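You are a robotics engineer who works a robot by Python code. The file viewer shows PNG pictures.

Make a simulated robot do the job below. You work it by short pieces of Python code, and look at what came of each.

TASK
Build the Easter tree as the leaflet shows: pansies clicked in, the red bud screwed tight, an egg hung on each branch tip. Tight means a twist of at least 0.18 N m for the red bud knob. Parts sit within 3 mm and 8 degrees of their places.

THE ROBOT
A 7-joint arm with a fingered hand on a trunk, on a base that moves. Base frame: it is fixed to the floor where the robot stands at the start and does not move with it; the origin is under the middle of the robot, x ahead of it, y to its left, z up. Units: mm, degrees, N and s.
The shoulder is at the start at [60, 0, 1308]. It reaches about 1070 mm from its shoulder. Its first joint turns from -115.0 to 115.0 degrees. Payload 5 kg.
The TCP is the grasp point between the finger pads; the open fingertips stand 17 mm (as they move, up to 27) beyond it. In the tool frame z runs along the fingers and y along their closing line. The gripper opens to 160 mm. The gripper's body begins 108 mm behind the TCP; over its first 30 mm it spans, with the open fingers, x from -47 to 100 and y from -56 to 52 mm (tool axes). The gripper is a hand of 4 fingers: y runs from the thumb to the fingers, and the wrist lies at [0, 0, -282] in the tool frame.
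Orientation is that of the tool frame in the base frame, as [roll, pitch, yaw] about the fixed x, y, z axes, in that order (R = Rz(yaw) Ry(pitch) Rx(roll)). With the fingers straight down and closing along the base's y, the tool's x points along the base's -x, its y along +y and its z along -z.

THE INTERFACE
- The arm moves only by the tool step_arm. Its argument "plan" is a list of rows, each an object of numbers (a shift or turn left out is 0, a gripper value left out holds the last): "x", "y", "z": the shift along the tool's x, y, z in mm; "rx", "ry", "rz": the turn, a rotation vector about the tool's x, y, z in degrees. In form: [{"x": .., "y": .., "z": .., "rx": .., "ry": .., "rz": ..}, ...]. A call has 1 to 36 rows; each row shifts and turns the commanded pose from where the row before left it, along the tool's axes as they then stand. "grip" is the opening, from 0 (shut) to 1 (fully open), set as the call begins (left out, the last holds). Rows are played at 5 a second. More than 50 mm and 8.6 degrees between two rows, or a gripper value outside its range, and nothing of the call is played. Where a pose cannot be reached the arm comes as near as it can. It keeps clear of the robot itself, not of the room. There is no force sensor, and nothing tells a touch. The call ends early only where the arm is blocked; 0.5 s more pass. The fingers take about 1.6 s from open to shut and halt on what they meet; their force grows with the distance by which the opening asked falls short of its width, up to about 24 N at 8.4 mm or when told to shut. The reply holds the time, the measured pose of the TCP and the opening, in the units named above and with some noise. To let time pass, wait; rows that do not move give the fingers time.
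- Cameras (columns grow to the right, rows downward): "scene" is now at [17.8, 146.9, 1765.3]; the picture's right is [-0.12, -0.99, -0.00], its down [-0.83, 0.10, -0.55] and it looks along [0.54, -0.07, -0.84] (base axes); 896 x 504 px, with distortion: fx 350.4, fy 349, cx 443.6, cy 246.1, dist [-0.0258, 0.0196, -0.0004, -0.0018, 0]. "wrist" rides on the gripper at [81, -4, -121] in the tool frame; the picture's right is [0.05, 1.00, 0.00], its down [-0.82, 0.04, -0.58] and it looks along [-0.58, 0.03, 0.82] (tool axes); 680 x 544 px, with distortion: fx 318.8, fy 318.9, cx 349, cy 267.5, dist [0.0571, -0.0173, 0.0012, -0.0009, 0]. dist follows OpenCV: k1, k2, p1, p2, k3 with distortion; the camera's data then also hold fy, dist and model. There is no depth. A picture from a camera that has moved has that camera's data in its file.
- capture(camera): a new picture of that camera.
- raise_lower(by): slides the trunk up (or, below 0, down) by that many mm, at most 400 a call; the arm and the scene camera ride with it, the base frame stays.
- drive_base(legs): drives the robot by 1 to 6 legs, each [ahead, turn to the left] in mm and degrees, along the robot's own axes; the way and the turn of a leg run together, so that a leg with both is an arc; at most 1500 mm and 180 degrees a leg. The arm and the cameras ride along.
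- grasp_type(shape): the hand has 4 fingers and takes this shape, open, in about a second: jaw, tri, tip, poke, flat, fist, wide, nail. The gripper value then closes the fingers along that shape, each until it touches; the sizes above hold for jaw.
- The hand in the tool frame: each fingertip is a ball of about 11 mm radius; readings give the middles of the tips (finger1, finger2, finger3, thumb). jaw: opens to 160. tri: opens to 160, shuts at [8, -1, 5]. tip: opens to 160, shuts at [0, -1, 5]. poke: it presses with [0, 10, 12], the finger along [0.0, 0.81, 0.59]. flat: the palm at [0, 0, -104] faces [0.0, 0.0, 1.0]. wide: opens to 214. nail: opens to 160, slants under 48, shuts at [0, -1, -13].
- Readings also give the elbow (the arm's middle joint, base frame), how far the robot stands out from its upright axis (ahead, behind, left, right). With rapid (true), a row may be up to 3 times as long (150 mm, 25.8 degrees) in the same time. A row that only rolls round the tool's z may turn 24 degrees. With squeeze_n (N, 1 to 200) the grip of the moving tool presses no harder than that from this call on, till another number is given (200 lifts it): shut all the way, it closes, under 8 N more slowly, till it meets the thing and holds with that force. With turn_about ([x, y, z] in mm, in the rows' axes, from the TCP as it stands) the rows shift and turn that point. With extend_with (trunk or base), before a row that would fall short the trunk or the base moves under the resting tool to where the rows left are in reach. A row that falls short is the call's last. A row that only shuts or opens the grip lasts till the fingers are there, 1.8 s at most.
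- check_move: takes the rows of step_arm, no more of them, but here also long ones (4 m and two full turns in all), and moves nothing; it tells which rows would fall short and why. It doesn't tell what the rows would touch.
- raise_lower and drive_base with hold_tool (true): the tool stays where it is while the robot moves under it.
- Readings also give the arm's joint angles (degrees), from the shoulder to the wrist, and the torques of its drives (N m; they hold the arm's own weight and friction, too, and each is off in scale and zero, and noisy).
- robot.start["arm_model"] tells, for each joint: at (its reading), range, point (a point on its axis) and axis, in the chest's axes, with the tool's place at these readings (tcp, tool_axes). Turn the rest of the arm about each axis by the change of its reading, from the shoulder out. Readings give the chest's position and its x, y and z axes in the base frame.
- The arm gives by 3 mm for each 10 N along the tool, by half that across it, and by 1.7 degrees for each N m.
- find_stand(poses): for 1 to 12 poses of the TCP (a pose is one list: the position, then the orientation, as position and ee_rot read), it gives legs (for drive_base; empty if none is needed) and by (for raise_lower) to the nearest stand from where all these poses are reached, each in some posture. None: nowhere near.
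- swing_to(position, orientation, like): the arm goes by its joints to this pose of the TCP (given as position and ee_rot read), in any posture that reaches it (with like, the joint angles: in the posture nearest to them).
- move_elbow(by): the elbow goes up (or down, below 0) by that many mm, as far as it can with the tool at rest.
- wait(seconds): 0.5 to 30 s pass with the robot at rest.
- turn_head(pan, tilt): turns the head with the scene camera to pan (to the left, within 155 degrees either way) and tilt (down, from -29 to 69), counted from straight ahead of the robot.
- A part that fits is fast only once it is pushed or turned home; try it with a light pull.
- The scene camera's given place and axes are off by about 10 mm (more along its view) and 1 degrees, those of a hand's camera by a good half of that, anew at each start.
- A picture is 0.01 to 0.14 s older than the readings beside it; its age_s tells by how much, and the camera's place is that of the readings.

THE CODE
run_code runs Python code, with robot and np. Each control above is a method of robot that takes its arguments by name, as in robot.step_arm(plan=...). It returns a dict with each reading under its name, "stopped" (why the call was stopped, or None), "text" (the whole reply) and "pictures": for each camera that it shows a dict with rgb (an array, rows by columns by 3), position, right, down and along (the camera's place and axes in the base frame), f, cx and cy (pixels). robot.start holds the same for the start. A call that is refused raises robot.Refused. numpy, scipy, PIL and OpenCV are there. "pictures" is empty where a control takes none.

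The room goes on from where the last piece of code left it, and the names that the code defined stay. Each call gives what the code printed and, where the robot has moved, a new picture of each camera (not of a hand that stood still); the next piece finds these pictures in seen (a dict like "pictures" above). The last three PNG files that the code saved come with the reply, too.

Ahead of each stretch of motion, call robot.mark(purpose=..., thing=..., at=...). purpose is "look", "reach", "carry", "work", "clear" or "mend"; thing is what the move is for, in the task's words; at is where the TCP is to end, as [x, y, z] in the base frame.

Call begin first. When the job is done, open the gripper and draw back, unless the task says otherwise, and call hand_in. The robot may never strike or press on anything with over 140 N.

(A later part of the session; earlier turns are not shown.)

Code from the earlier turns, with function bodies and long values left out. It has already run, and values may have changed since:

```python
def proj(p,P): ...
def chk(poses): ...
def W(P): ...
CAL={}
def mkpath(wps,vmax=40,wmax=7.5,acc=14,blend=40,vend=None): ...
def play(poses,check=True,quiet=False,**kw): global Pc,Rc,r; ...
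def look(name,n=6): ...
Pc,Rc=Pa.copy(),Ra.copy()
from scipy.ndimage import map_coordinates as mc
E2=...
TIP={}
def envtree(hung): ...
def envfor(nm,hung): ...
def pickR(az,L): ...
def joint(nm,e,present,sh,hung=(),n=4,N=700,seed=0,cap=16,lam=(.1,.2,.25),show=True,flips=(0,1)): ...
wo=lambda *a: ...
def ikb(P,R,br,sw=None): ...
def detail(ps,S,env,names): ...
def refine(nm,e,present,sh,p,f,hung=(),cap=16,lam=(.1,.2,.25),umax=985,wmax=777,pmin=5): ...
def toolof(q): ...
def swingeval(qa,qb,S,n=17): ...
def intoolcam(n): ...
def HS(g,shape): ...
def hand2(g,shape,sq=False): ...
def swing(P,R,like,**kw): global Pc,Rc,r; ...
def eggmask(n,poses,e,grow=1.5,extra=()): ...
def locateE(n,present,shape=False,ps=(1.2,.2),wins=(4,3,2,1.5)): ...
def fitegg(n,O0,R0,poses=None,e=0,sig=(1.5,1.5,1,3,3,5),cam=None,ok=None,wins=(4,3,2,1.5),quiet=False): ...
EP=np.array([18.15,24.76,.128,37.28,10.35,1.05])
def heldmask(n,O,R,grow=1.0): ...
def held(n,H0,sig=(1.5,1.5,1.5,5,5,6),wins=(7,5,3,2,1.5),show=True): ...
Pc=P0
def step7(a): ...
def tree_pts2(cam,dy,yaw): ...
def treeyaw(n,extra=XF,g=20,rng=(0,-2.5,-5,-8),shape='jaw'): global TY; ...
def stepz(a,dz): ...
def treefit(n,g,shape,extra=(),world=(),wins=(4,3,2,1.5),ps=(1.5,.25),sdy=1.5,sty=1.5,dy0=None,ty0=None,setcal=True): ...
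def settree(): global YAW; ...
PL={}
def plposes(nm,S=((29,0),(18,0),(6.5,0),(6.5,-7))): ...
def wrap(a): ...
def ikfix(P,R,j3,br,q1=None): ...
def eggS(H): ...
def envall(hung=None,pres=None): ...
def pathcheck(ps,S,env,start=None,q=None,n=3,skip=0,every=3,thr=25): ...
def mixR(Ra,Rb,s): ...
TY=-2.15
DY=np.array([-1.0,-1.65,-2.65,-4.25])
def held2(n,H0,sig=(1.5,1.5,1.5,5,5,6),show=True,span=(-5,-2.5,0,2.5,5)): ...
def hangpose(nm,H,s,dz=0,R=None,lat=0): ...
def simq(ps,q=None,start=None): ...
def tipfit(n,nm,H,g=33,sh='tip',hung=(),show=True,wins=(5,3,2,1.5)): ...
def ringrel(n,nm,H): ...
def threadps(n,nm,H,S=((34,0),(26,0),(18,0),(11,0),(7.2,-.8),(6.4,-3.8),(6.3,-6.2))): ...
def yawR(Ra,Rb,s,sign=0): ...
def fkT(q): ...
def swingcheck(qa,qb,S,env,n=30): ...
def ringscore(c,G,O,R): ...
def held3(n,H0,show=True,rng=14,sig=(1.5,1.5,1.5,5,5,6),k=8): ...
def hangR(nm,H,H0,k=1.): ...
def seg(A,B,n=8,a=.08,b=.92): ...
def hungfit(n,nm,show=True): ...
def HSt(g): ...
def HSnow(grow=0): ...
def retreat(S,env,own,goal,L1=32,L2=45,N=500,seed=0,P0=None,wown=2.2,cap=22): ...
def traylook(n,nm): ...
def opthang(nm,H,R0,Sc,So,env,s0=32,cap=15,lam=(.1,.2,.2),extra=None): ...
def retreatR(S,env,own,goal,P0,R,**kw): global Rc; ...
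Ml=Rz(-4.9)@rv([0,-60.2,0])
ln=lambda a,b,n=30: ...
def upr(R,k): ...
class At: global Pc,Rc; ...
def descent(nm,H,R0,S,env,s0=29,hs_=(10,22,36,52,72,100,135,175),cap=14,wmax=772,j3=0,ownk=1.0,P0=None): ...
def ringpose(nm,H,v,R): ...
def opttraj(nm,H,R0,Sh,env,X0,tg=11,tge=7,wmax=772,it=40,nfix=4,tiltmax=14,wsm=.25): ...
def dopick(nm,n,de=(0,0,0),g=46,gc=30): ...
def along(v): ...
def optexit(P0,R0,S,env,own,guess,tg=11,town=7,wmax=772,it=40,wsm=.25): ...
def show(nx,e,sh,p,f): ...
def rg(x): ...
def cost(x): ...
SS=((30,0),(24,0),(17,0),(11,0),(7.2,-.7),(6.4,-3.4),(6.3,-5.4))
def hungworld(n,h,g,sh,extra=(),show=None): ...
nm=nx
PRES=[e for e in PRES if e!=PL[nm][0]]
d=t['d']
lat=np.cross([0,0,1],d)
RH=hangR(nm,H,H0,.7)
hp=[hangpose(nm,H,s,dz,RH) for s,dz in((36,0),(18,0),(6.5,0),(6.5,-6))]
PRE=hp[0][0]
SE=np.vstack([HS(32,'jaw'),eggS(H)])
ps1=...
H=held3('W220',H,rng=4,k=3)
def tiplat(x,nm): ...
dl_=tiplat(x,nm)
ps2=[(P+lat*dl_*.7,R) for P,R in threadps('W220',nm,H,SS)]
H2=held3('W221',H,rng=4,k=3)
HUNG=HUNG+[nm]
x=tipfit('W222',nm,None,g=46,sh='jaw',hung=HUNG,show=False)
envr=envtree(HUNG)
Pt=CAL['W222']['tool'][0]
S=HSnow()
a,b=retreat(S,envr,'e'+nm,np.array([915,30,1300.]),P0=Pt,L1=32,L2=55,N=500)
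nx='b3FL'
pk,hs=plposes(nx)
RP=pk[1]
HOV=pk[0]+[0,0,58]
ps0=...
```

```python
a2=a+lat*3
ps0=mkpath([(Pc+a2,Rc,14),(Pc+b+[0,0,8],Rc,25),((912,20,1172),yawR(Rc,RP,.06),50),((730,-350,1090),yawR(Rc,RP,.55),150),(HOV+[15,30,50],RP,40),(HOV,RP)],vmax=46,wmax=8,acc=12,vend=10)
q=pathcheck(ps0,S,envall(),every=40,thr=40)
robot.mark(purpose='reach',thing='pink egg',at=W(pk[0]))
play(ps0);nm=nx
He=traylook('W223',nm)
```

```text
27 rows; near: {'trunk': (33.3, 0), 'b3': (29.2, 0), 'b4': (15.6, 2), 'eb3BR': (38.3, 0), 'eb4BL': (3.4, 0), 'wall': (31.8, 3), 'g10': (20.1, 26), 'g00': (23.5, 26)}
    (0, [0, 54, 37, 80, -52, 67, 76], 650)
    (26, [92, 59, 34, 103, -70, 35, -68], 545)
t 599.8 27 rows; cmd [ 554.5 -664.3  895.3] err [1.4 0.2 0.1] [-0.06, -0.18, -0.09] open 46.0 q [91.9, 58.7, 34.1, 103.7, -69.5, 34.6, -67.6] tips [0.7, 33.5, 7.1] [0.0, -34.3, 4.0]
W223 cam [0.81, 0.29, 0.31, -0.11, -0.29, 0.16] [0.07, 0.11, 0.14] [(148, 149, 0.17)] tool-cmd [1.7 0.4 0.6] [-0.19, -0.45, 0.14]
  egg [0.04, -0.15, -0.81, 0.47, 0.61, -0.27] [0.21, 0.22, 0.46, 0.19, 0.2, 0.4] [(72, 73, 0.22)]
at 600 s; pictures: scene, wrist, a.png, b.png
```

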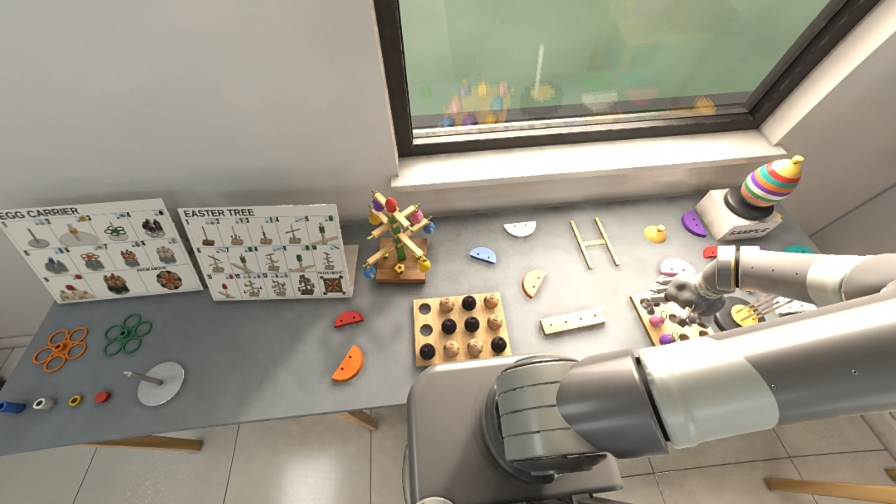

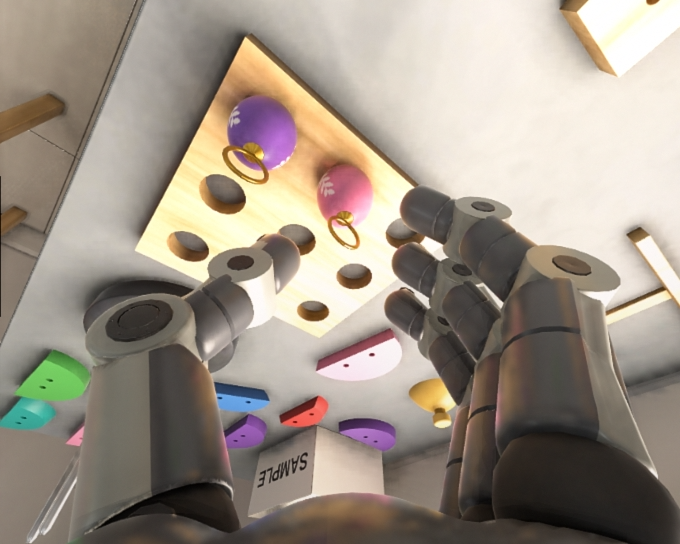

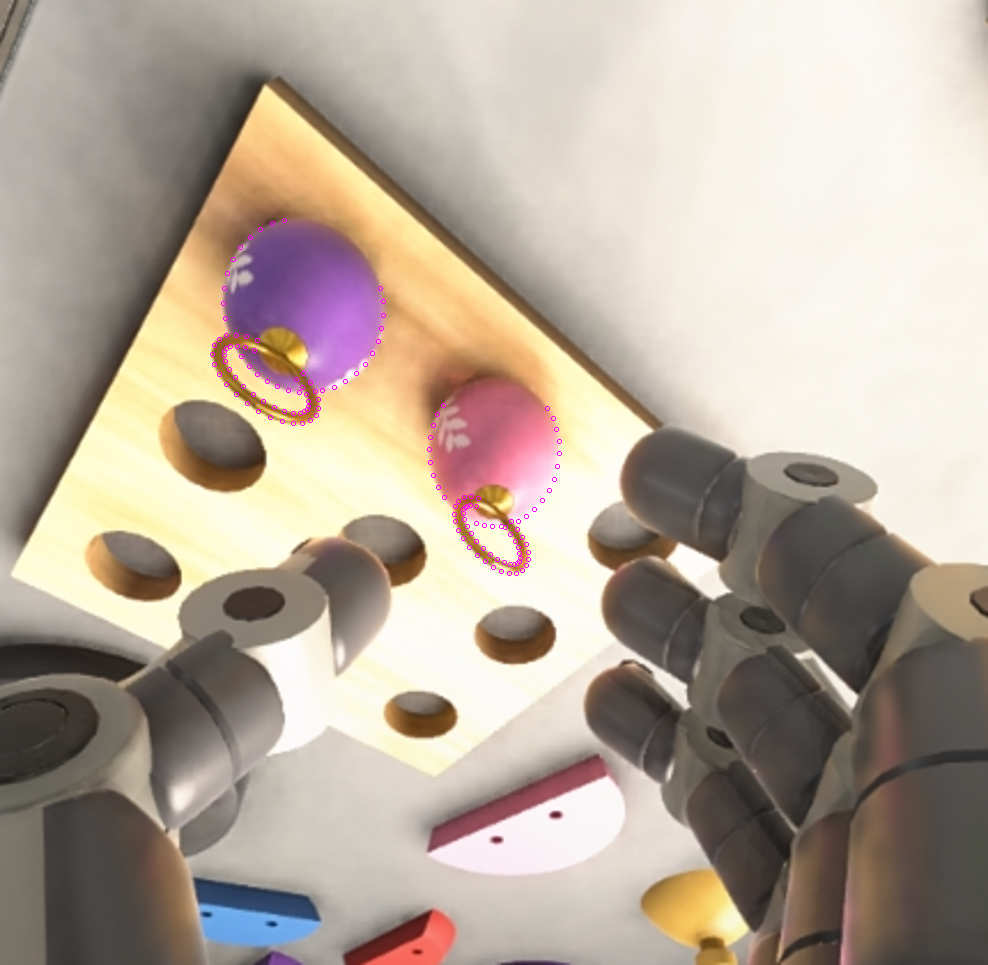

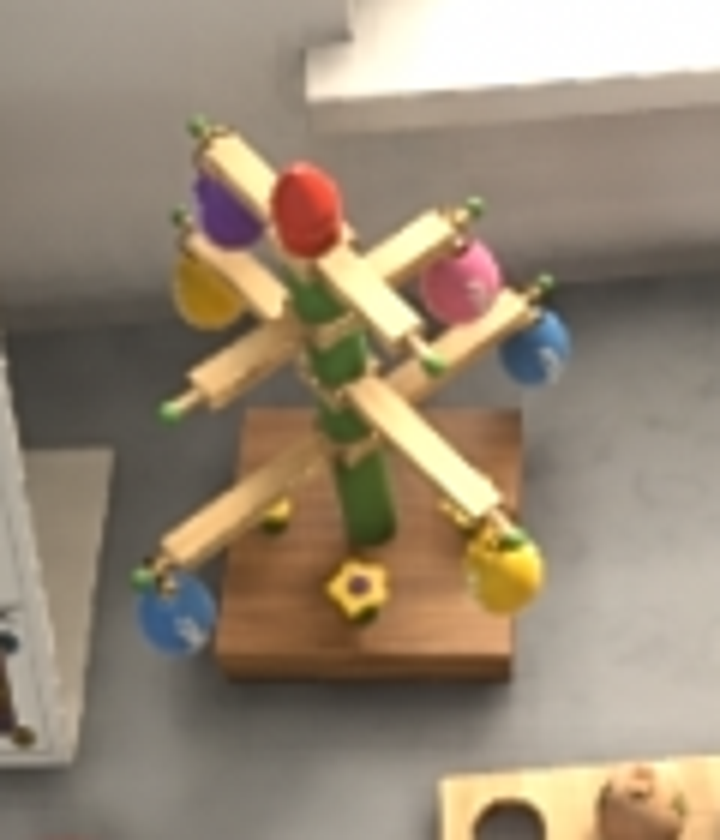

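```python
pk,H0=dopick(nm,'W223',(0,0,0),g=None)
look('W224');print(H0[0],H0[0]+H0[1][:,2]*EP[3]);H=held3('W224',H0,rng=10)
PRES=[e for e in PRES if e!=PL[nm][0]];t=TIP[nm];d=t['d'];lat=np.cross([0,0,1],d);B=np.array([d,lat,[0,0,1]]);RP=pk[1];envp=envtree(HUNG)
RH=opthang(nm,H,hangR(nm,H,H0,.5),HS(32,'jaw'),HS(48,'jaw'),envp,s0=36,cap=11,lam=(.35,.45,.7))
hp=[hangpose(nm,H,s,dz,RH) for s,dz in((36,0),(18,0),(6.5,0),(6.5,-6))]
PRE=hp[0][0];SE=np.vstack([HS(32,'jaw'),eggS(H)]);print(PRE)
a,b=retreatR(SE,envp,'b3',np.array([660,30,1030.]),PRE,RH,L1=30,L2=50,wown=1.5,cap=20)
ps1=mkpath([(Pc+[0,0,90],RP,40),((665,-330,1020),upr(yawR(RP,RH,.4),1),120),((655,20,1035),upr(yawR(RP,RH,.85),.8),70),(PRE+b,yawR(RP,RH,.99),30),(PRE+a,RH,15),(PRE,RH)],vmax=45,wmax=8,vend=6)
q=pathcheck(ps1,SE,envall(),skip=1,every=4,thr=40);print(chk(ps1[::2]+hp[2:]))
```

```text
t 601.3 6 rows; cmd [ 552.9 -664.7  836.7] err [ 1.4 -1.  -2.4] [-0.13, -0.11, -0.1] open 46.0 q [88.8, 65.2, 29.7, 100.1, -73.5, 30.0, -62.4] tips [0.7, 33.5, 7.1] [0.0, -34.3, 4.0]
t 602.3 1 rows; cmd [ 552.9 -664.7  836.7] err [ 1.4 -1.  -2. ] [-0.13, -0.11, -0.1] open 34.6 q [88.8, 65.2, 29.6, 100.1, -73.5, 30.0, -62.4] tips [-0.1, 26.8, 6.8] [-0.1, -29.2, 4.4]
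[[29.9, 25.5, 5.4], [-0.1, 26.8, 6.8], [-29.7, 26.6, 6.1], [-0.1, -29.2, 4.4]]
[0.6 0.2 9.8] [ -3.8   0.2 -27.2]
  held O [1.9 0.1 7.4] ring [ -1.7  -0.6 -29.7] axis [0.8, 0.593, -0.087] [(76, 76, 0.29)] [0.19, 0.06, 0.29, 0.11, 0.23, 0.35] turn [-1.  -1.1 -0.5]
turn [ 0.7 -0.2 -0.3] [(7.6, 'b3', 'pose2', [0, -39, -17, 17]), (14.6, 'trunk', 'pose3', [-34, -25, -119, 14]), (17.9, 'b4', 'pose3', [0, -56, -67, 20])] open [(14.2, 'b3', 'pose0', [0, -45, -17, 17]), (14.6, 'trunk', 'pose0', [-34, -25, -119, 14])] axis [1.0, -0.0, -0.0] up [0.0, 0.0, 1.0] w 544
[775.6 134.1 995.4]
retreat [-29.  -9.   0.] [-75. -27.   3.] {'b3': 15.5}
27 rows; near: {'table': (19.7, 1), 'tray': (6.8, 1), 'g00': (8.6, 1), 'b4': (37.0, 17), 'b3': (10.9, 26), 'b1': (27.9, 26), 'eb1FL': (30.0, 25), 'leaf': (28.8, 26)}
    (0, [89, 64, 30, 101, -73, 31, -63], 559)
    (4, [90, 50, 38, 114, -69, 36, -63], 492)
    (8, [79, 40, 45, 128, -67, 38, -49], 414)
    (12, [64, 34, 54, 136, -64, 40, -33], 367)
    (16, [39, 34, 58, 137, -66, 42, -12], 359)
    (20, [9, 44, 51, 123, -74, 50, 1], 443)
    (24, [2, 52, 48, 106, -75, 57, -8], 532)
    (26, [1, 53, 47, 104, -75, 58, -10], 544)
every row is in reach
at 602 s; pictures: scene, wrist, b.png
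```

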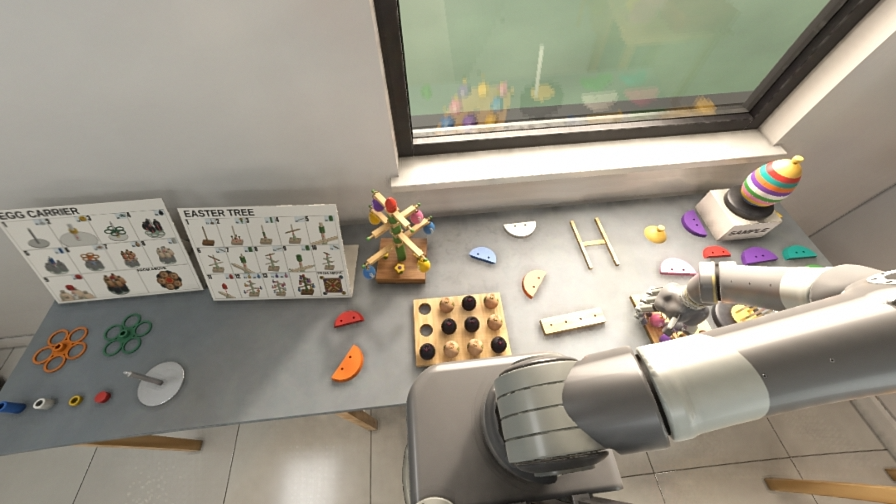

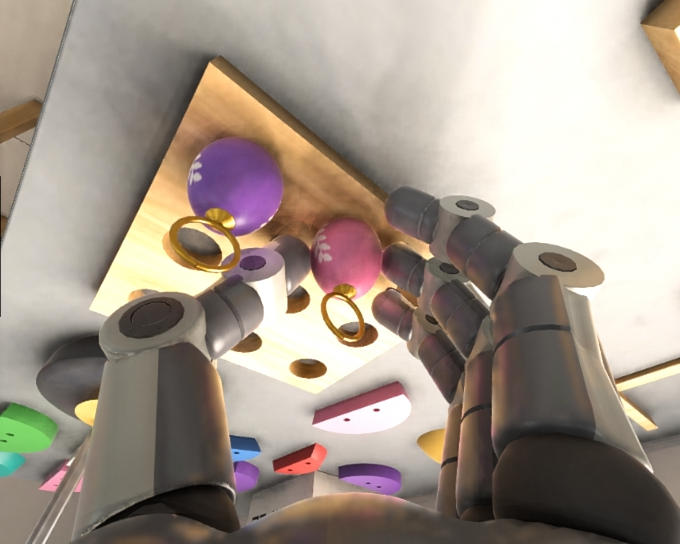

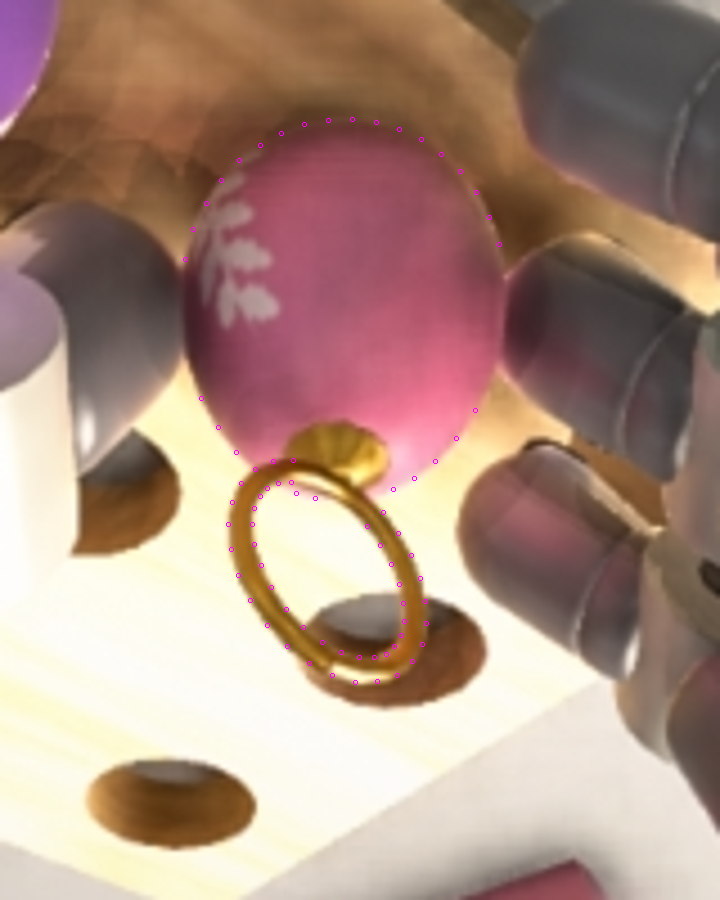

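```python
ps1=mkpath([(Pc+[0,0,90],RP,40),((665,-330,1015),upr(yawR(RP,RH,.4),1),120),((652,20,1025),upr(yawR(RP,RH,.85),.8),70),(PRE+b+d*10,yawR(RP,RH,.99),30),(PRE+a+d*6,RH,15),(PRE,RH)],vmax=45,wmax=8,vend=5)
q=pathcheck(ps1,SE,envall(),skip=1,every=40,thr=40);print([detail([p],SE,{'b3':E2['b3']},0)[:1] for p in ps1[-6:]])
robot.mark(purpose='carry',thing='pink egg',at=W(hp[-1][0]))
play(ps1)
look('W225');H=held3('W225',H,rng=4,k=3);x=tipfit('W225',nm,H,g=32,sh='jaw',hung=HUNG);print(tiplat(x,nm))
```

```text
28 rows; near: {'table': (19.6, 1), 'tray': (6.7, 1), 'g00': (8.6, 1), 'b4': (38.6, 17), 'b3': (10.9, 27), 'b1': (27.9, 26), 'eb1FL': (29.8, 26), 'leaf': (28.8, 27)}
    (0, [89, 64, 30, 101, -73, 31, -63], 559)
    (27, [1, 53, 48, 104, -75, 58, -10], 544)
[[], [(22.9, 'b3', 'pose0', [-30, 37, -8, 14])], [(24.6, 'b3', 'pose0', [-30, 33, -3, 13])], [(18.1, 'b3', 'pose0', [1, 0, -4, 14])], [(14.0, 'b3', 'pose0', [0, -39, -17, 17])], [(10.9, 'b3', 'pose0', [0, -39, -17, 17])]]
t 608.3 28 rows; cmd [775.6 134.1 995.4] err [-0.4  0.9 -1.4] [-0.19, -0.15, 0.49] open 32.6 q [1.4, 53.2, 47.9, 103.7, -75.5, 58.2, -10.0] tips [-0.1, 26.8, 6.8] [-0.1, -29.2, 4.4]
  held O [2.  0.8 6.6] ring [ -1.2   0.2 -30.6] axis [0.797, 0.599, -0.078] [(76, 76, 0.31)] [0.19, 0.06, 0.3, 0.11, 0.23, 0.35] turn [ 0.2 -0.5  0.4]
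W225 [-0.69, 0.74, 0.41, -0.18, -0.07, -0.0, -2.04] branch [-2.94, -3.54, -4.54, -6.29] [(182, 246, 0.28)] tool-cmd [-0.9  0.7  0.2]
  ring (s,lat,dz) [38.2  0.   1. ] axis [ 1. -0. -0.] egg up [0. 0. 1.]
0.3591780044085384
at 608 s; pictures: scene, wrist, b.png, a.png
```

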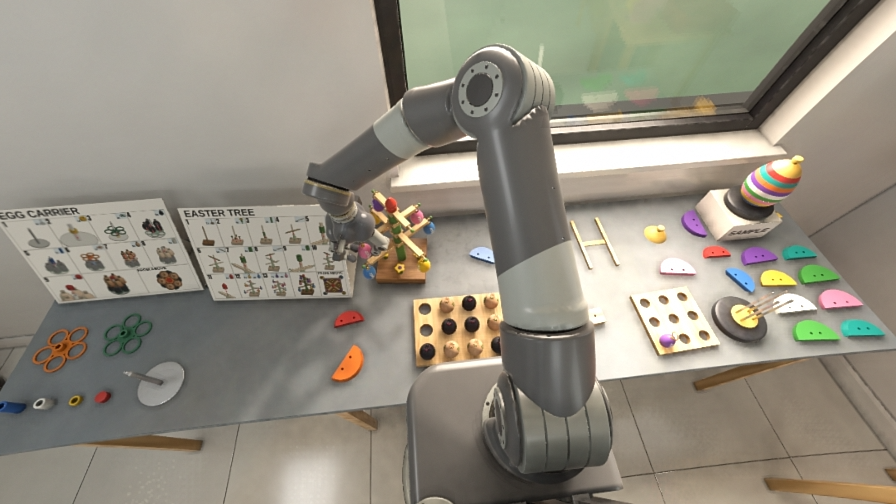

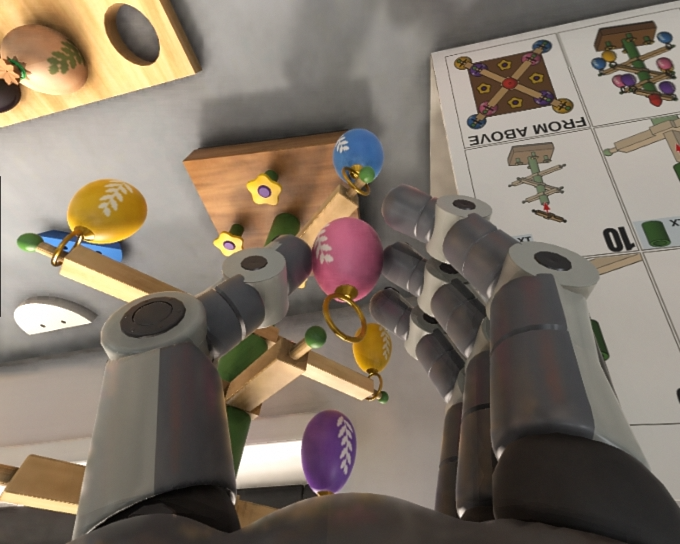

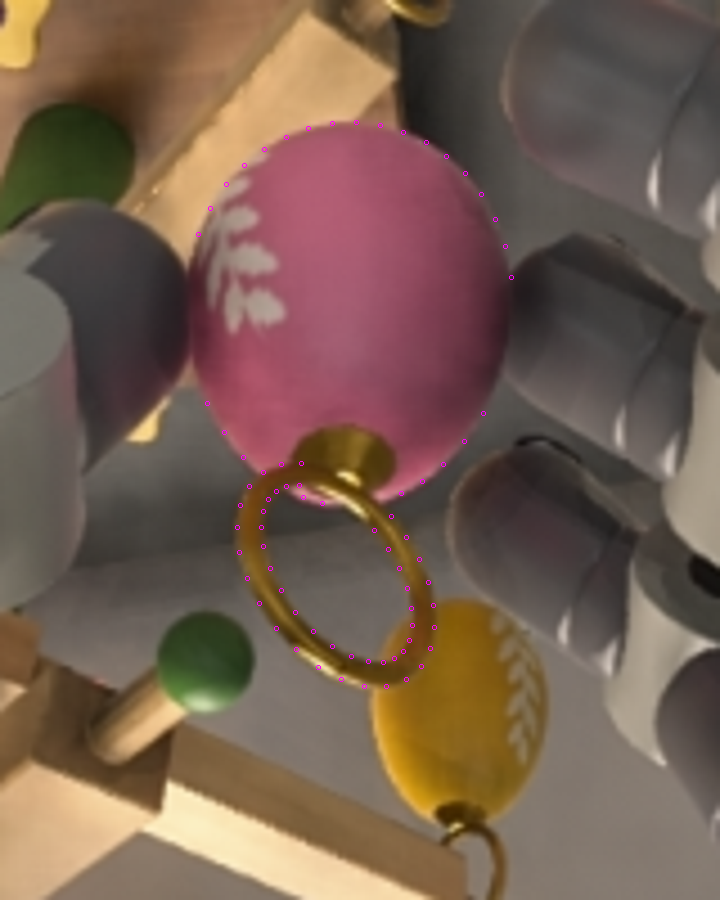

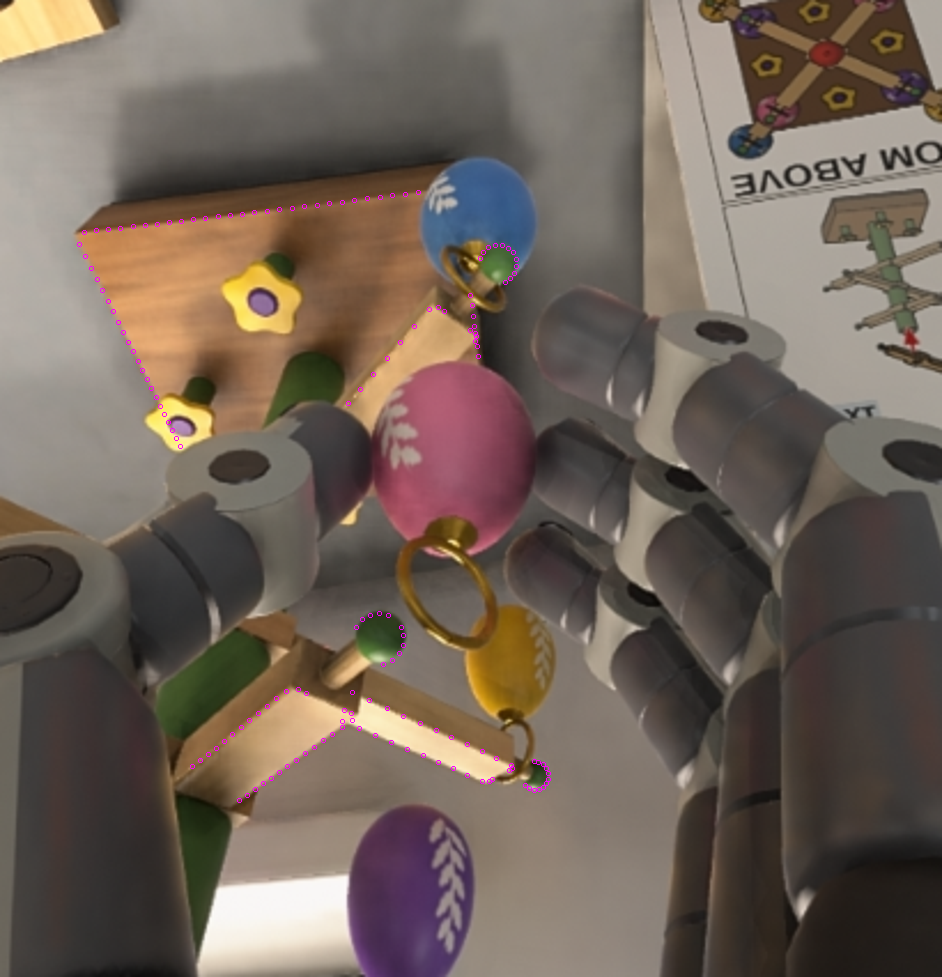

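```python
SS=((33,0),(26,0),(18,0),(11,0),(7.2,-.7),(6.4,-3.4),(6.3,-5.2))
ps2=[(P+lat*tiplat(x,nm)*.7,R) for P,R in threadps('W225',nm,H,SS)];play(ps2)
look('W226');H2=held3('W226',H,rng=4,k=3);x=tipfit('W226',nm,H2,g=32,sh='jaw',hung=HUNG,show=False);print(tiplat(x,nm))
for n in('W225','W226'):
    hungworld(n,'b2FR',32,'jaw',[eggS(H)],show='a.png');hungworld(n,'b1FL',32,'jaw',[eggS(H)],show='c.png')
```

```text
t 609.9 7 rows; cmd [794.  108.1 989.2] err [0.7 0.4 0.3] [-0.19, -0.15, 0.39] open 32.6 q [3.9, 53.6, 46.8, 103.2, -75.2, 57.0, -13.0] tips [-0.1, 26.8, 6.8] [-0.1, -29.2, 4.4]
  held O [1.8 0.6 6.5] ring [ -1.5   0.  -30.6] axis [0.799, 0.595, -0.08] [(70, 75, 0.33)] [0.19, 0.06, 0.31, 0.11, 0.25, 0.4] turn [-0.1  0.1 -0.2]
W226 [0.15, 1.13, 0.16, -0.13, -0.02, 0.0, -2.14] branch [-3.08, -3.54, -4.7, -6.39] [(199, 271, 0.3)] tool-cmd [0.8 1.4 0.6]
  ring (s,lat,dz) [ 5.5 -1.6 -4.7] axis [ 1.  0. -0.] egg up [0. 0. 1.]
0.1469137870770273
b2FR W225 ring [4.0, -0.2, -5.5] yaw 2.9 +- 0.5 tilt 0.1 [(72, 74, 0.35)]
b1FL W225 ring [7.9, 0.9, -5.9] yaw -1.5 +- 0.5 tilt 1.5 [(74, 76, 0.39)]
b2FR W226 ring [4.0, -0.3, -5.5] yaw 2.6 +- 0.3 tilt 0.0 [(76, 76, 0.36)]
b1FL W226 ring [7.8, 0.6, -6.3] yaw -1.4 +- 0.4 tilt 1.4 [(72, 72, 0.38)]
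at 610 s; pictures: scene, wrist, b.png, a.png, c.png
```

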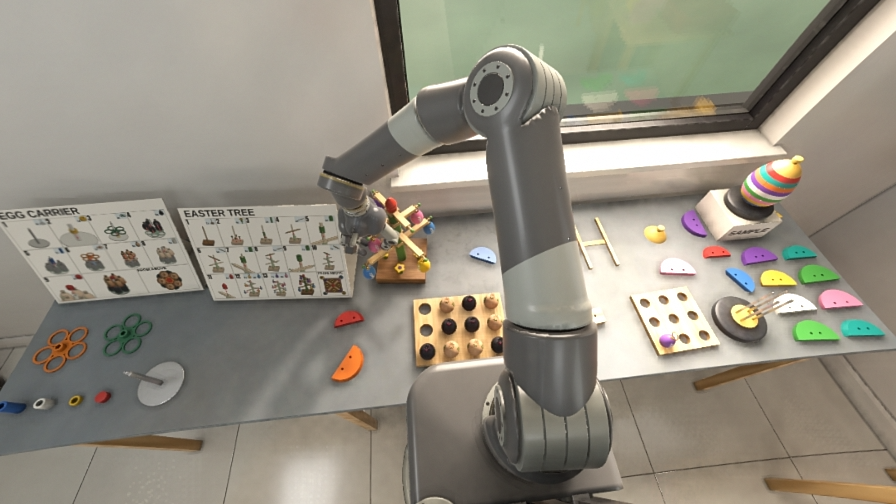

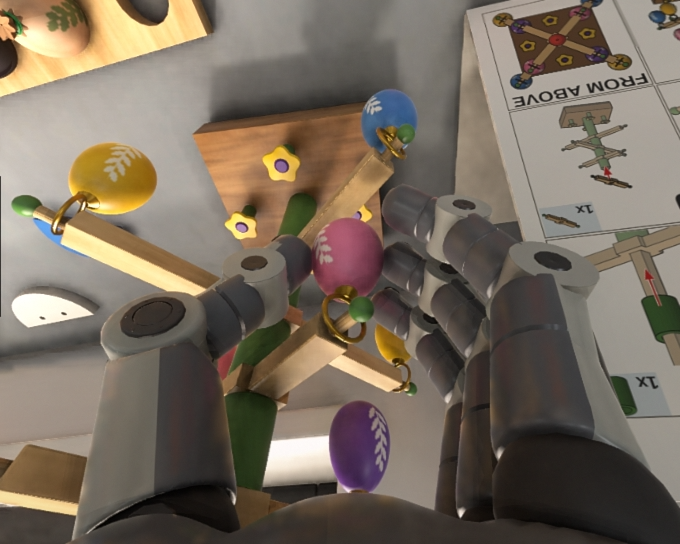

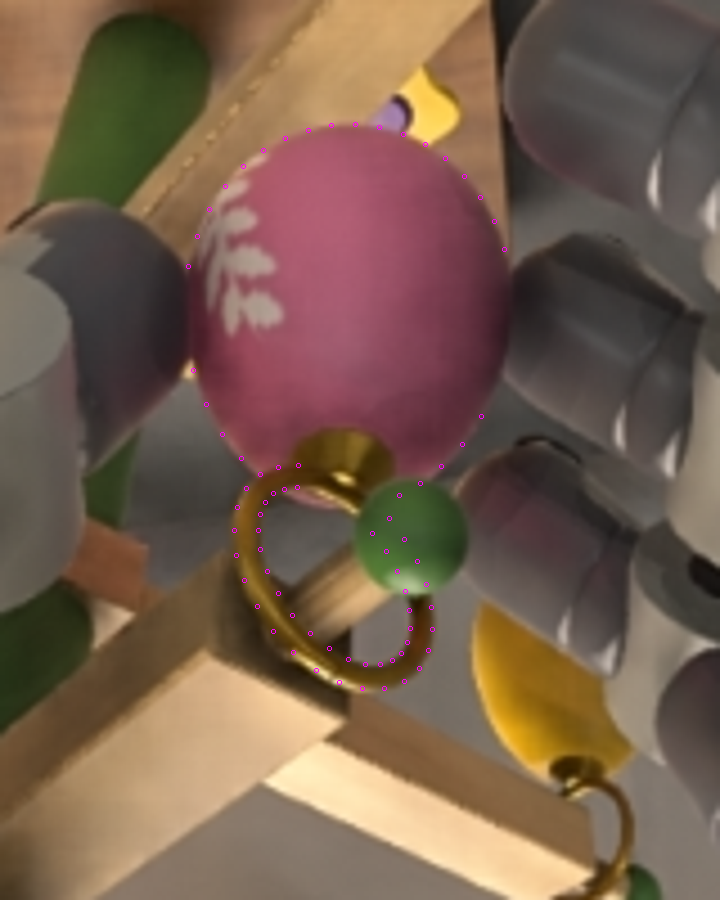

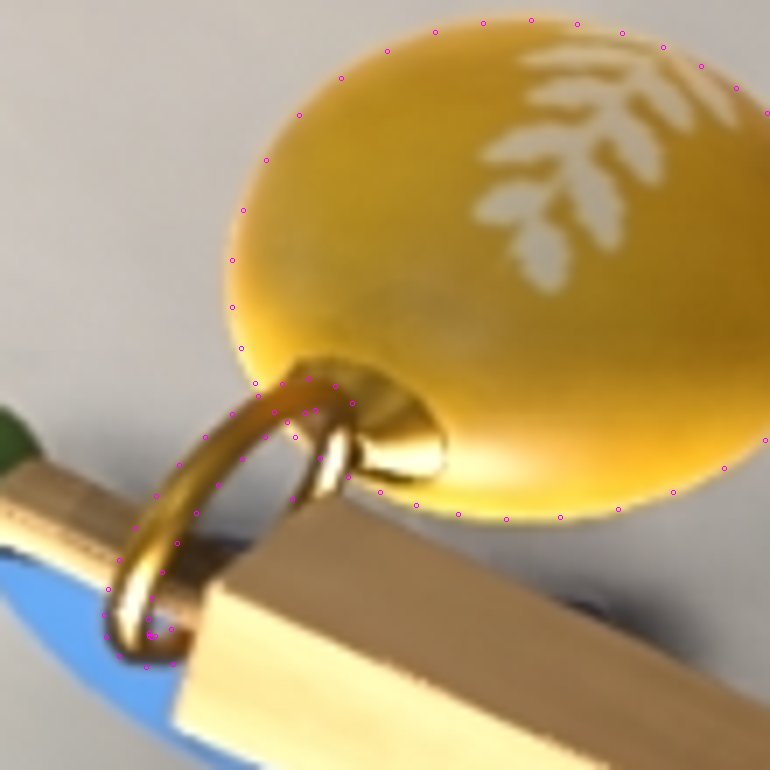

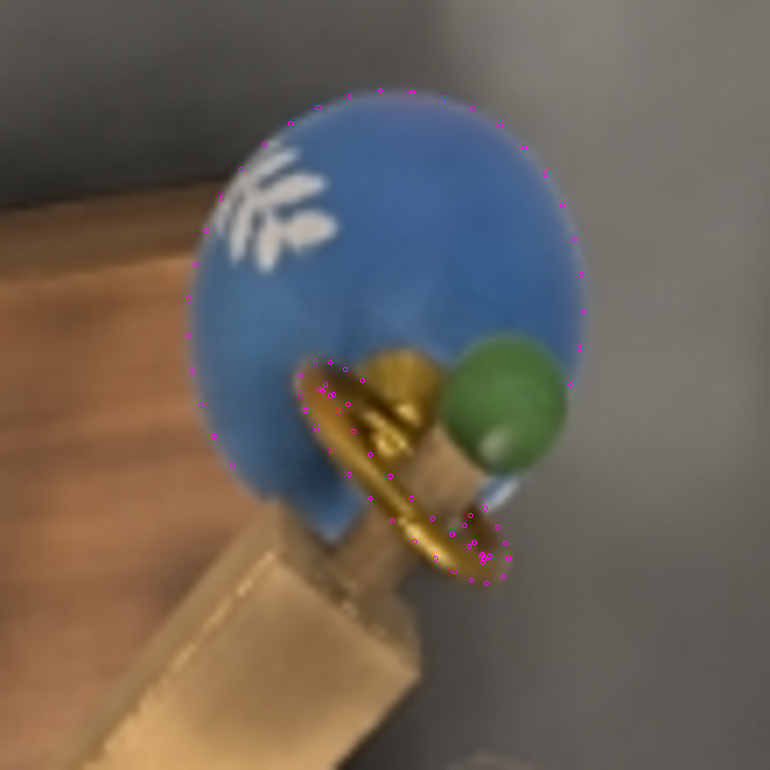

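```python
from PIL import Image
def leafview(n,x0,x1,y0,y1,sc):
    c=CAL[n];xs=np.arange(x1,x0,-1/sc);ys=np.arange(y1,y0,-1/sc);X,Y=np.meshgrid(xs,ys,indexing='ij');P=np.stack([X,Y,np.ones_like(X)],-1).reshape(-1,3)@Ml.T+[730,211,802]
    uv=proj(c,P);I=np.stack([mc(c['rgb'][:,:,k],[uv[:,1],uv[:,0]],order=3) for k in range(3)],-1).reshape(len(xs),len(ys),3);return np.clip(I*1.25,0,255)
ims=[leafview(n,5,90,0,100,7) for n in('W225','W226','W201','W203')]
Image.fromarray(np.vstack([np.hstack(ims[:2]),np.hstack(ims[2:])]).astype(np.uint8)).save('a.png')
```

```text
at 610 s; pictures: a.png
```

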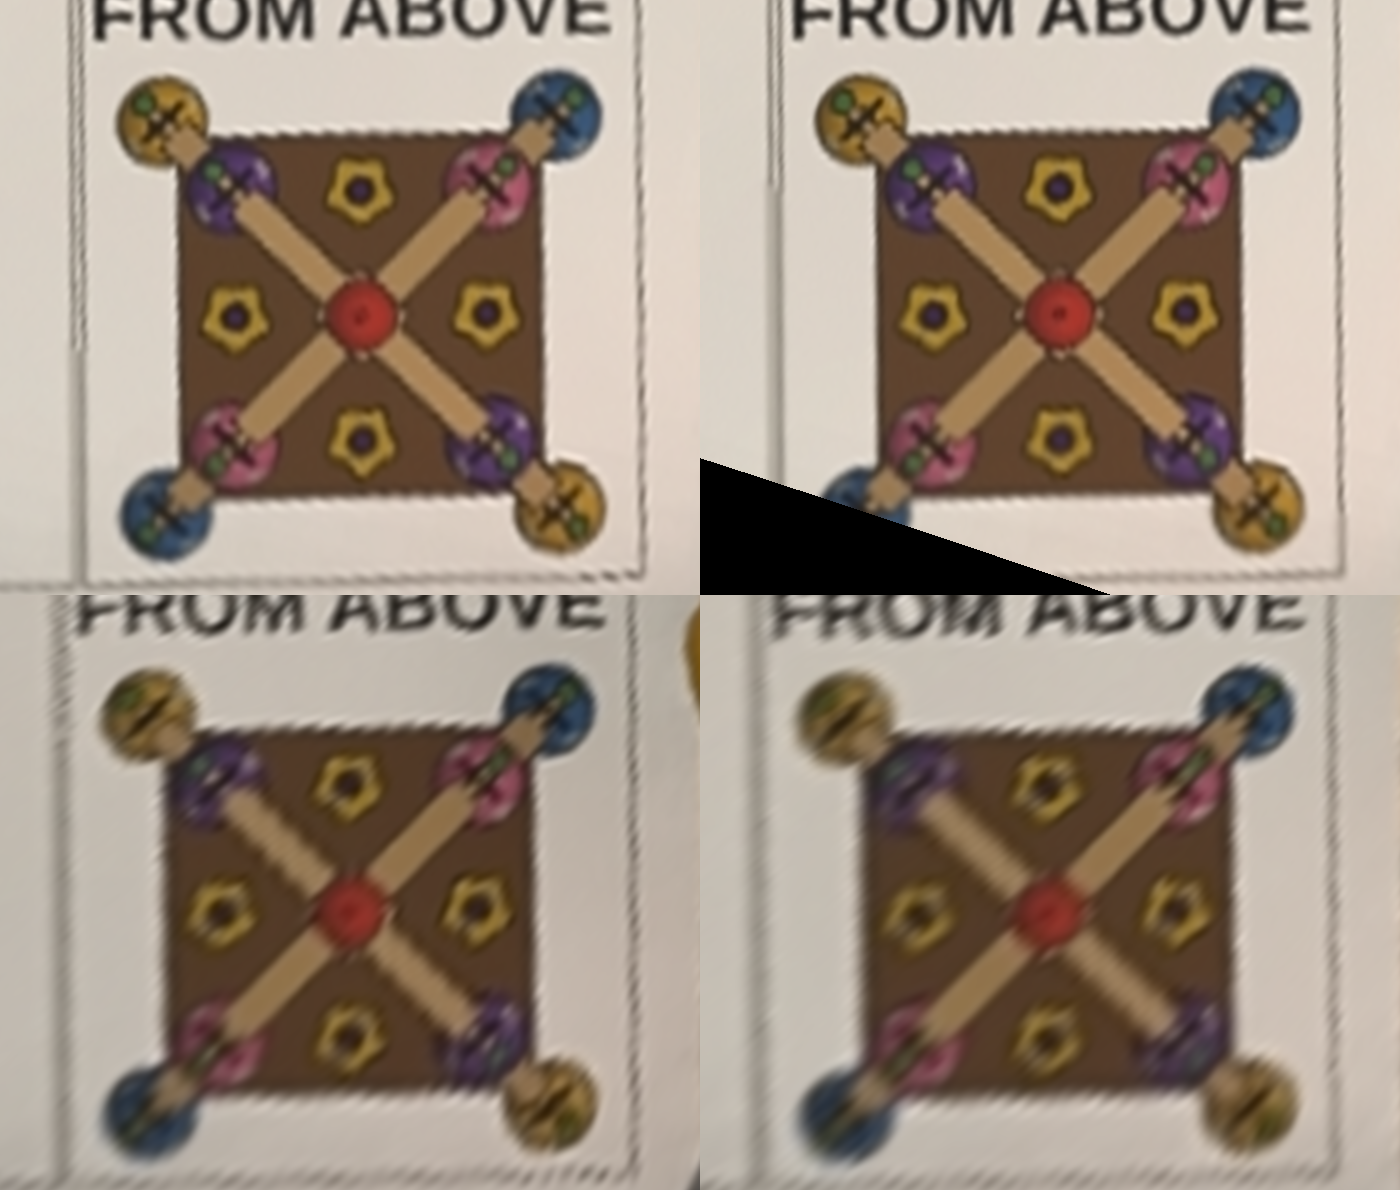

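```python
play([(Pc+d*.7+lat*1.4+[0,0,-.5],Rc)],check=False)
robot.mark(purpose='clear',thing='pink egg',at=W(Pc))
play([(Pc,Rc),(Pc,Rc)],grip=47/160,check=False)
look('W227');HUNG=HUNG+[nm]
x=tipfit('W227',nm,None,g=47,sh='jaw',hung=HUNG,show=False);hungfit('W227',nm)
envr=envtree(HUNG);Pt=CAL['W227']['tool'][0];S=HSnow()
a,b=retreat(S,envr,'e'+nm,np.array([650,60,1040.]),P0=Pt,L1=32,L2=50,N=600)
nx='b4FR';pk,hs=plposes(nx);RP=pk[1];HOV=pk[0]+[0,0,58]
ps0=mkpath([(Pc+a,Rc,14),(Pc+b,Rc,25),((655,20,1030),upr(yawR(Rc,RP,.15),.8),70),((655,-330,1000),yawR(Rc,RP,.6),120),(HOV+[20,30,45],RP,40),(HOV,RP)],vmax=46,wmax=8,acc=12,vend=10)
q=pathcheck(ps0,S,envall(),every=4,thr=40);print(chk(ps0[::2]))
```

```text
t 610.3 1 rows; cmd [792.5 107.8 988.7] err [-0.4  2.1 -0.2] [-0.19, -0.15, 0.39] open 32.6 q [3.8, 53.5, 46.8, 103.5, -75.3, 56.8, -12.6] tips [-0.1, 26.8, 6.8] [-0.1, -29.2, 4.4]
t 611.7 2 rows; cmd [792.5 107.8 988.7] err [-0.1  2.2  0. ] [-0.19, -0.15, 0.39] open 46.7 q [3.8, 53.6, 46.8, 103.5, -75.3, 56.8, -12.6] tips [-0.5, 33.9, 6.6] [-0.6, -35.2, 4.1]
W227 [0.21, 1.11, -0.05, -0.17, -0.04, 0.0, -2.15] branch [-3.03, -3.53, -4.7, -6.4] [(198, 268, 0.32)] tool-cmd [ 0.3  1.9 -0. ]
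  held O [ 1.8 -1.5  4.9] ring [ -2.8  -0.2 -32.1] axis [0.79, 0.608, -0.077] [(77, 83, 0.36)] [0.18, 0.05, 0.27, 0.1, 0.24, 0.43] turn [3.2 1.3 0.4]
  hung ring [5.93, -0.62, -4.21] up [0.01, -0.06, 1.0] axis [1.0, -0.01, -0.02]
retreat [-15.   8.  27.] [-48.  15.  64.] {'trunk': 18.3, 'b3': 13.6, 'b4': 19.5, 'eb3FL': 6.2}
25 rows; near: {'trunk': (14.3, 0), 'leaf': (32.5, 0), 'b1': (36.2, 0), 'b2': (28.5, 0), 'b3': (4.4, 3), 'b4': (16.9, 0), 'eb1FL': (37.6, 0), 'eb3FL': (2.7, 0), 'g00': (18.0, 24)}
    (0, [4, 53, 47, 104, -75, 57, -13], 542)
    (4, [14, 41, 55, 121, -69, 53, -4], 451)
    (8, [39, 33, 54, 138, -67, 38, 1], 350)
    (12, [61, 33, 46, 137, -66, 32, -11], 356)
    (16, [80, 40, 39, 129, -64, 33, -27], 409)
    (20, [93, 50, 34, 111, -60, 41, -43], 508)
    (24, [94, 59, 31, 101, -61, 41, -48], 556)
every row is in reach
at 612 s; pictures: scene, wrist, b.png
```

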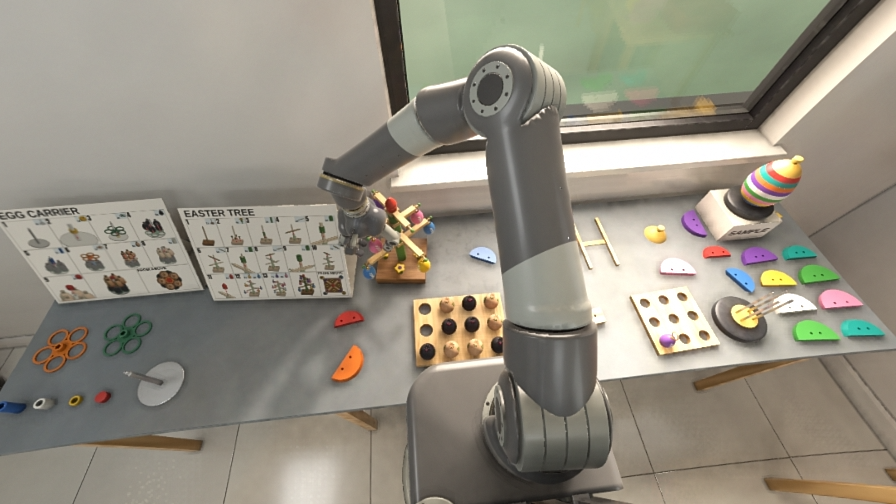

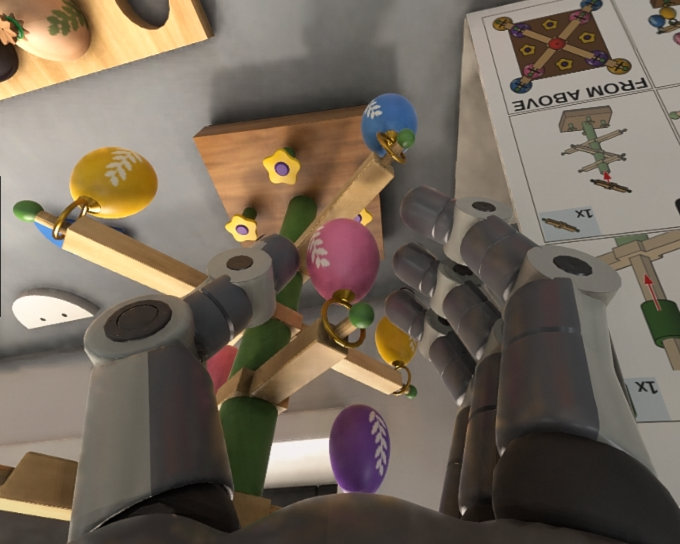

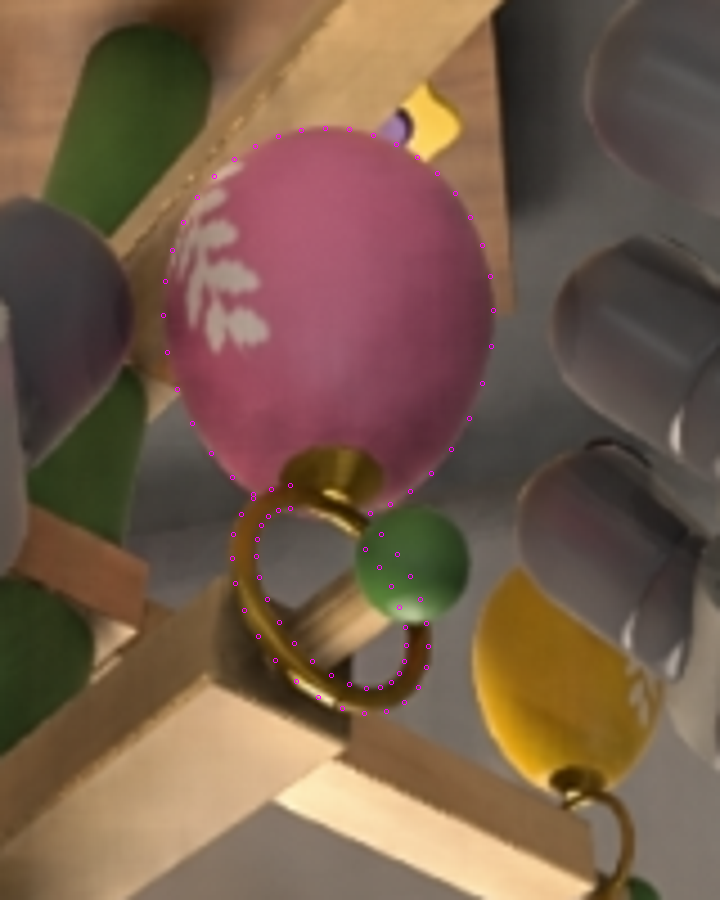

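```python
a2=a-Rc[:,1]*1.5
ps0=mkpath([(Pc+a2,Rc,14),(Pc+b*1.3,Rc,25),((660,30,1062),upr(yawR(Rc,RP,.15),.8),60),((665,-330,1010),yawR(Rc,RP,.6),120),(HOV+[20,30,45],RP,40),(HOV,RP)],vmax=46,wmax=8,acc=11,vend=10)
o=Pt-Pc;q=pathcheck([(P+o,R) for P,R in ps0],S,envall(),start=(Pt,Rc),every=6,thr=40);print([detail([(P+o,R)],S,envr,0)[:2] for P,R in ps0[:7]]);print(chk(ps0[::2]))
```

```text
26 rows; near: {'trunk': (15.3, 0), 'leaf': (30.8, 0), 'b1': (36.3, 0), 'b2': (29.0, 0), 'b3': (13.5, 3), 'b4': (18.2, 0), 'eb1FL': (37.7, 0), 'eb3FL': (4.5, 0), 'g00': (18.4, 25)}
    (0, [4, 53, 47, 104, -75, 57, -13], 544)
    (6, [25, 35, 60, 129, -63, 49, -3], 404)
    (12, [59, 32, 51, 137, -63, 36, -12], 358)
    (18, [84, 42, 38, 124, -62, 35, -32], 433)
    (24, [94, 58, 32, 102, -61, 41, -47], 551)
    (25, [94, 59, 31, 101, -61, 41, -48], 554)
[[(5.3, 'eb3FL', 'pose0', [0, 34, 6, 11]), (13.7, 'b3', 'pose0', [0, -44, -17, 17])], [(11.7, 'eb3FL', 'pose0', [0, -36, 4, 13]), (15.5, 'b3', 'pose0', [0, -40, -6, 15])], [(14.2, 'b3', 'pose0', [-30, 34, 6, 11]), (14.8, 'eb3FL', 'pose0', [-30, 34, 6, 11])], [], [], [], []]
every row is in reach
at 612 s; pictures: scene, wrist
```

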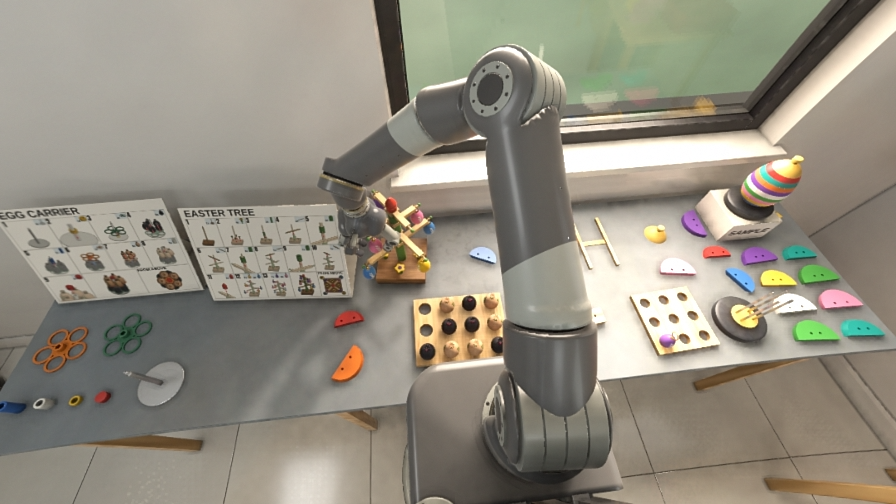

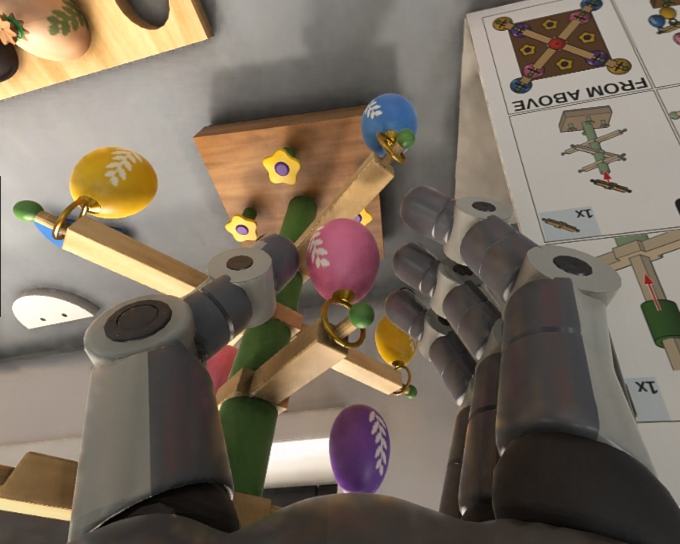

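```python
robot.mark(purpose='reach',thing='purple egg',at=W(pk[0]))
play(ps0);nm=nx
He=traylook('W228',nm)
```

```text
t 617.4 26 rows; cmd [ 495.  -668.2  893.5] err [ 0.7 -2.2 -0. ] [0.01, -0.1, -0.12] open 46.7 q [94.2, 58.3, 31.3, 101.1, -60.2, 41.0, -48.3] tips [-0.5, 33.9, 6.6] [-0.6, -35.2, 4.1]
W228 cam [1.11, -0.44, 0.33, -0.13, -0.21, 0.06] [0.1, 0.29, 0.43] [(75, 76, 0.19)] tool-cmd [ 2.1 -2.2  0.7] [-0.17, -0.31, -0.05]
  egg [-0.08, -0.13, -0.44, 0.21, 0.2, -0.29] [0.07, 0.22, 0.45, 0.17, 0.13, 0.44] [(75, 76, 0.16)]
at 617 s; pictures: scene, wrist, a.png, b.png
```

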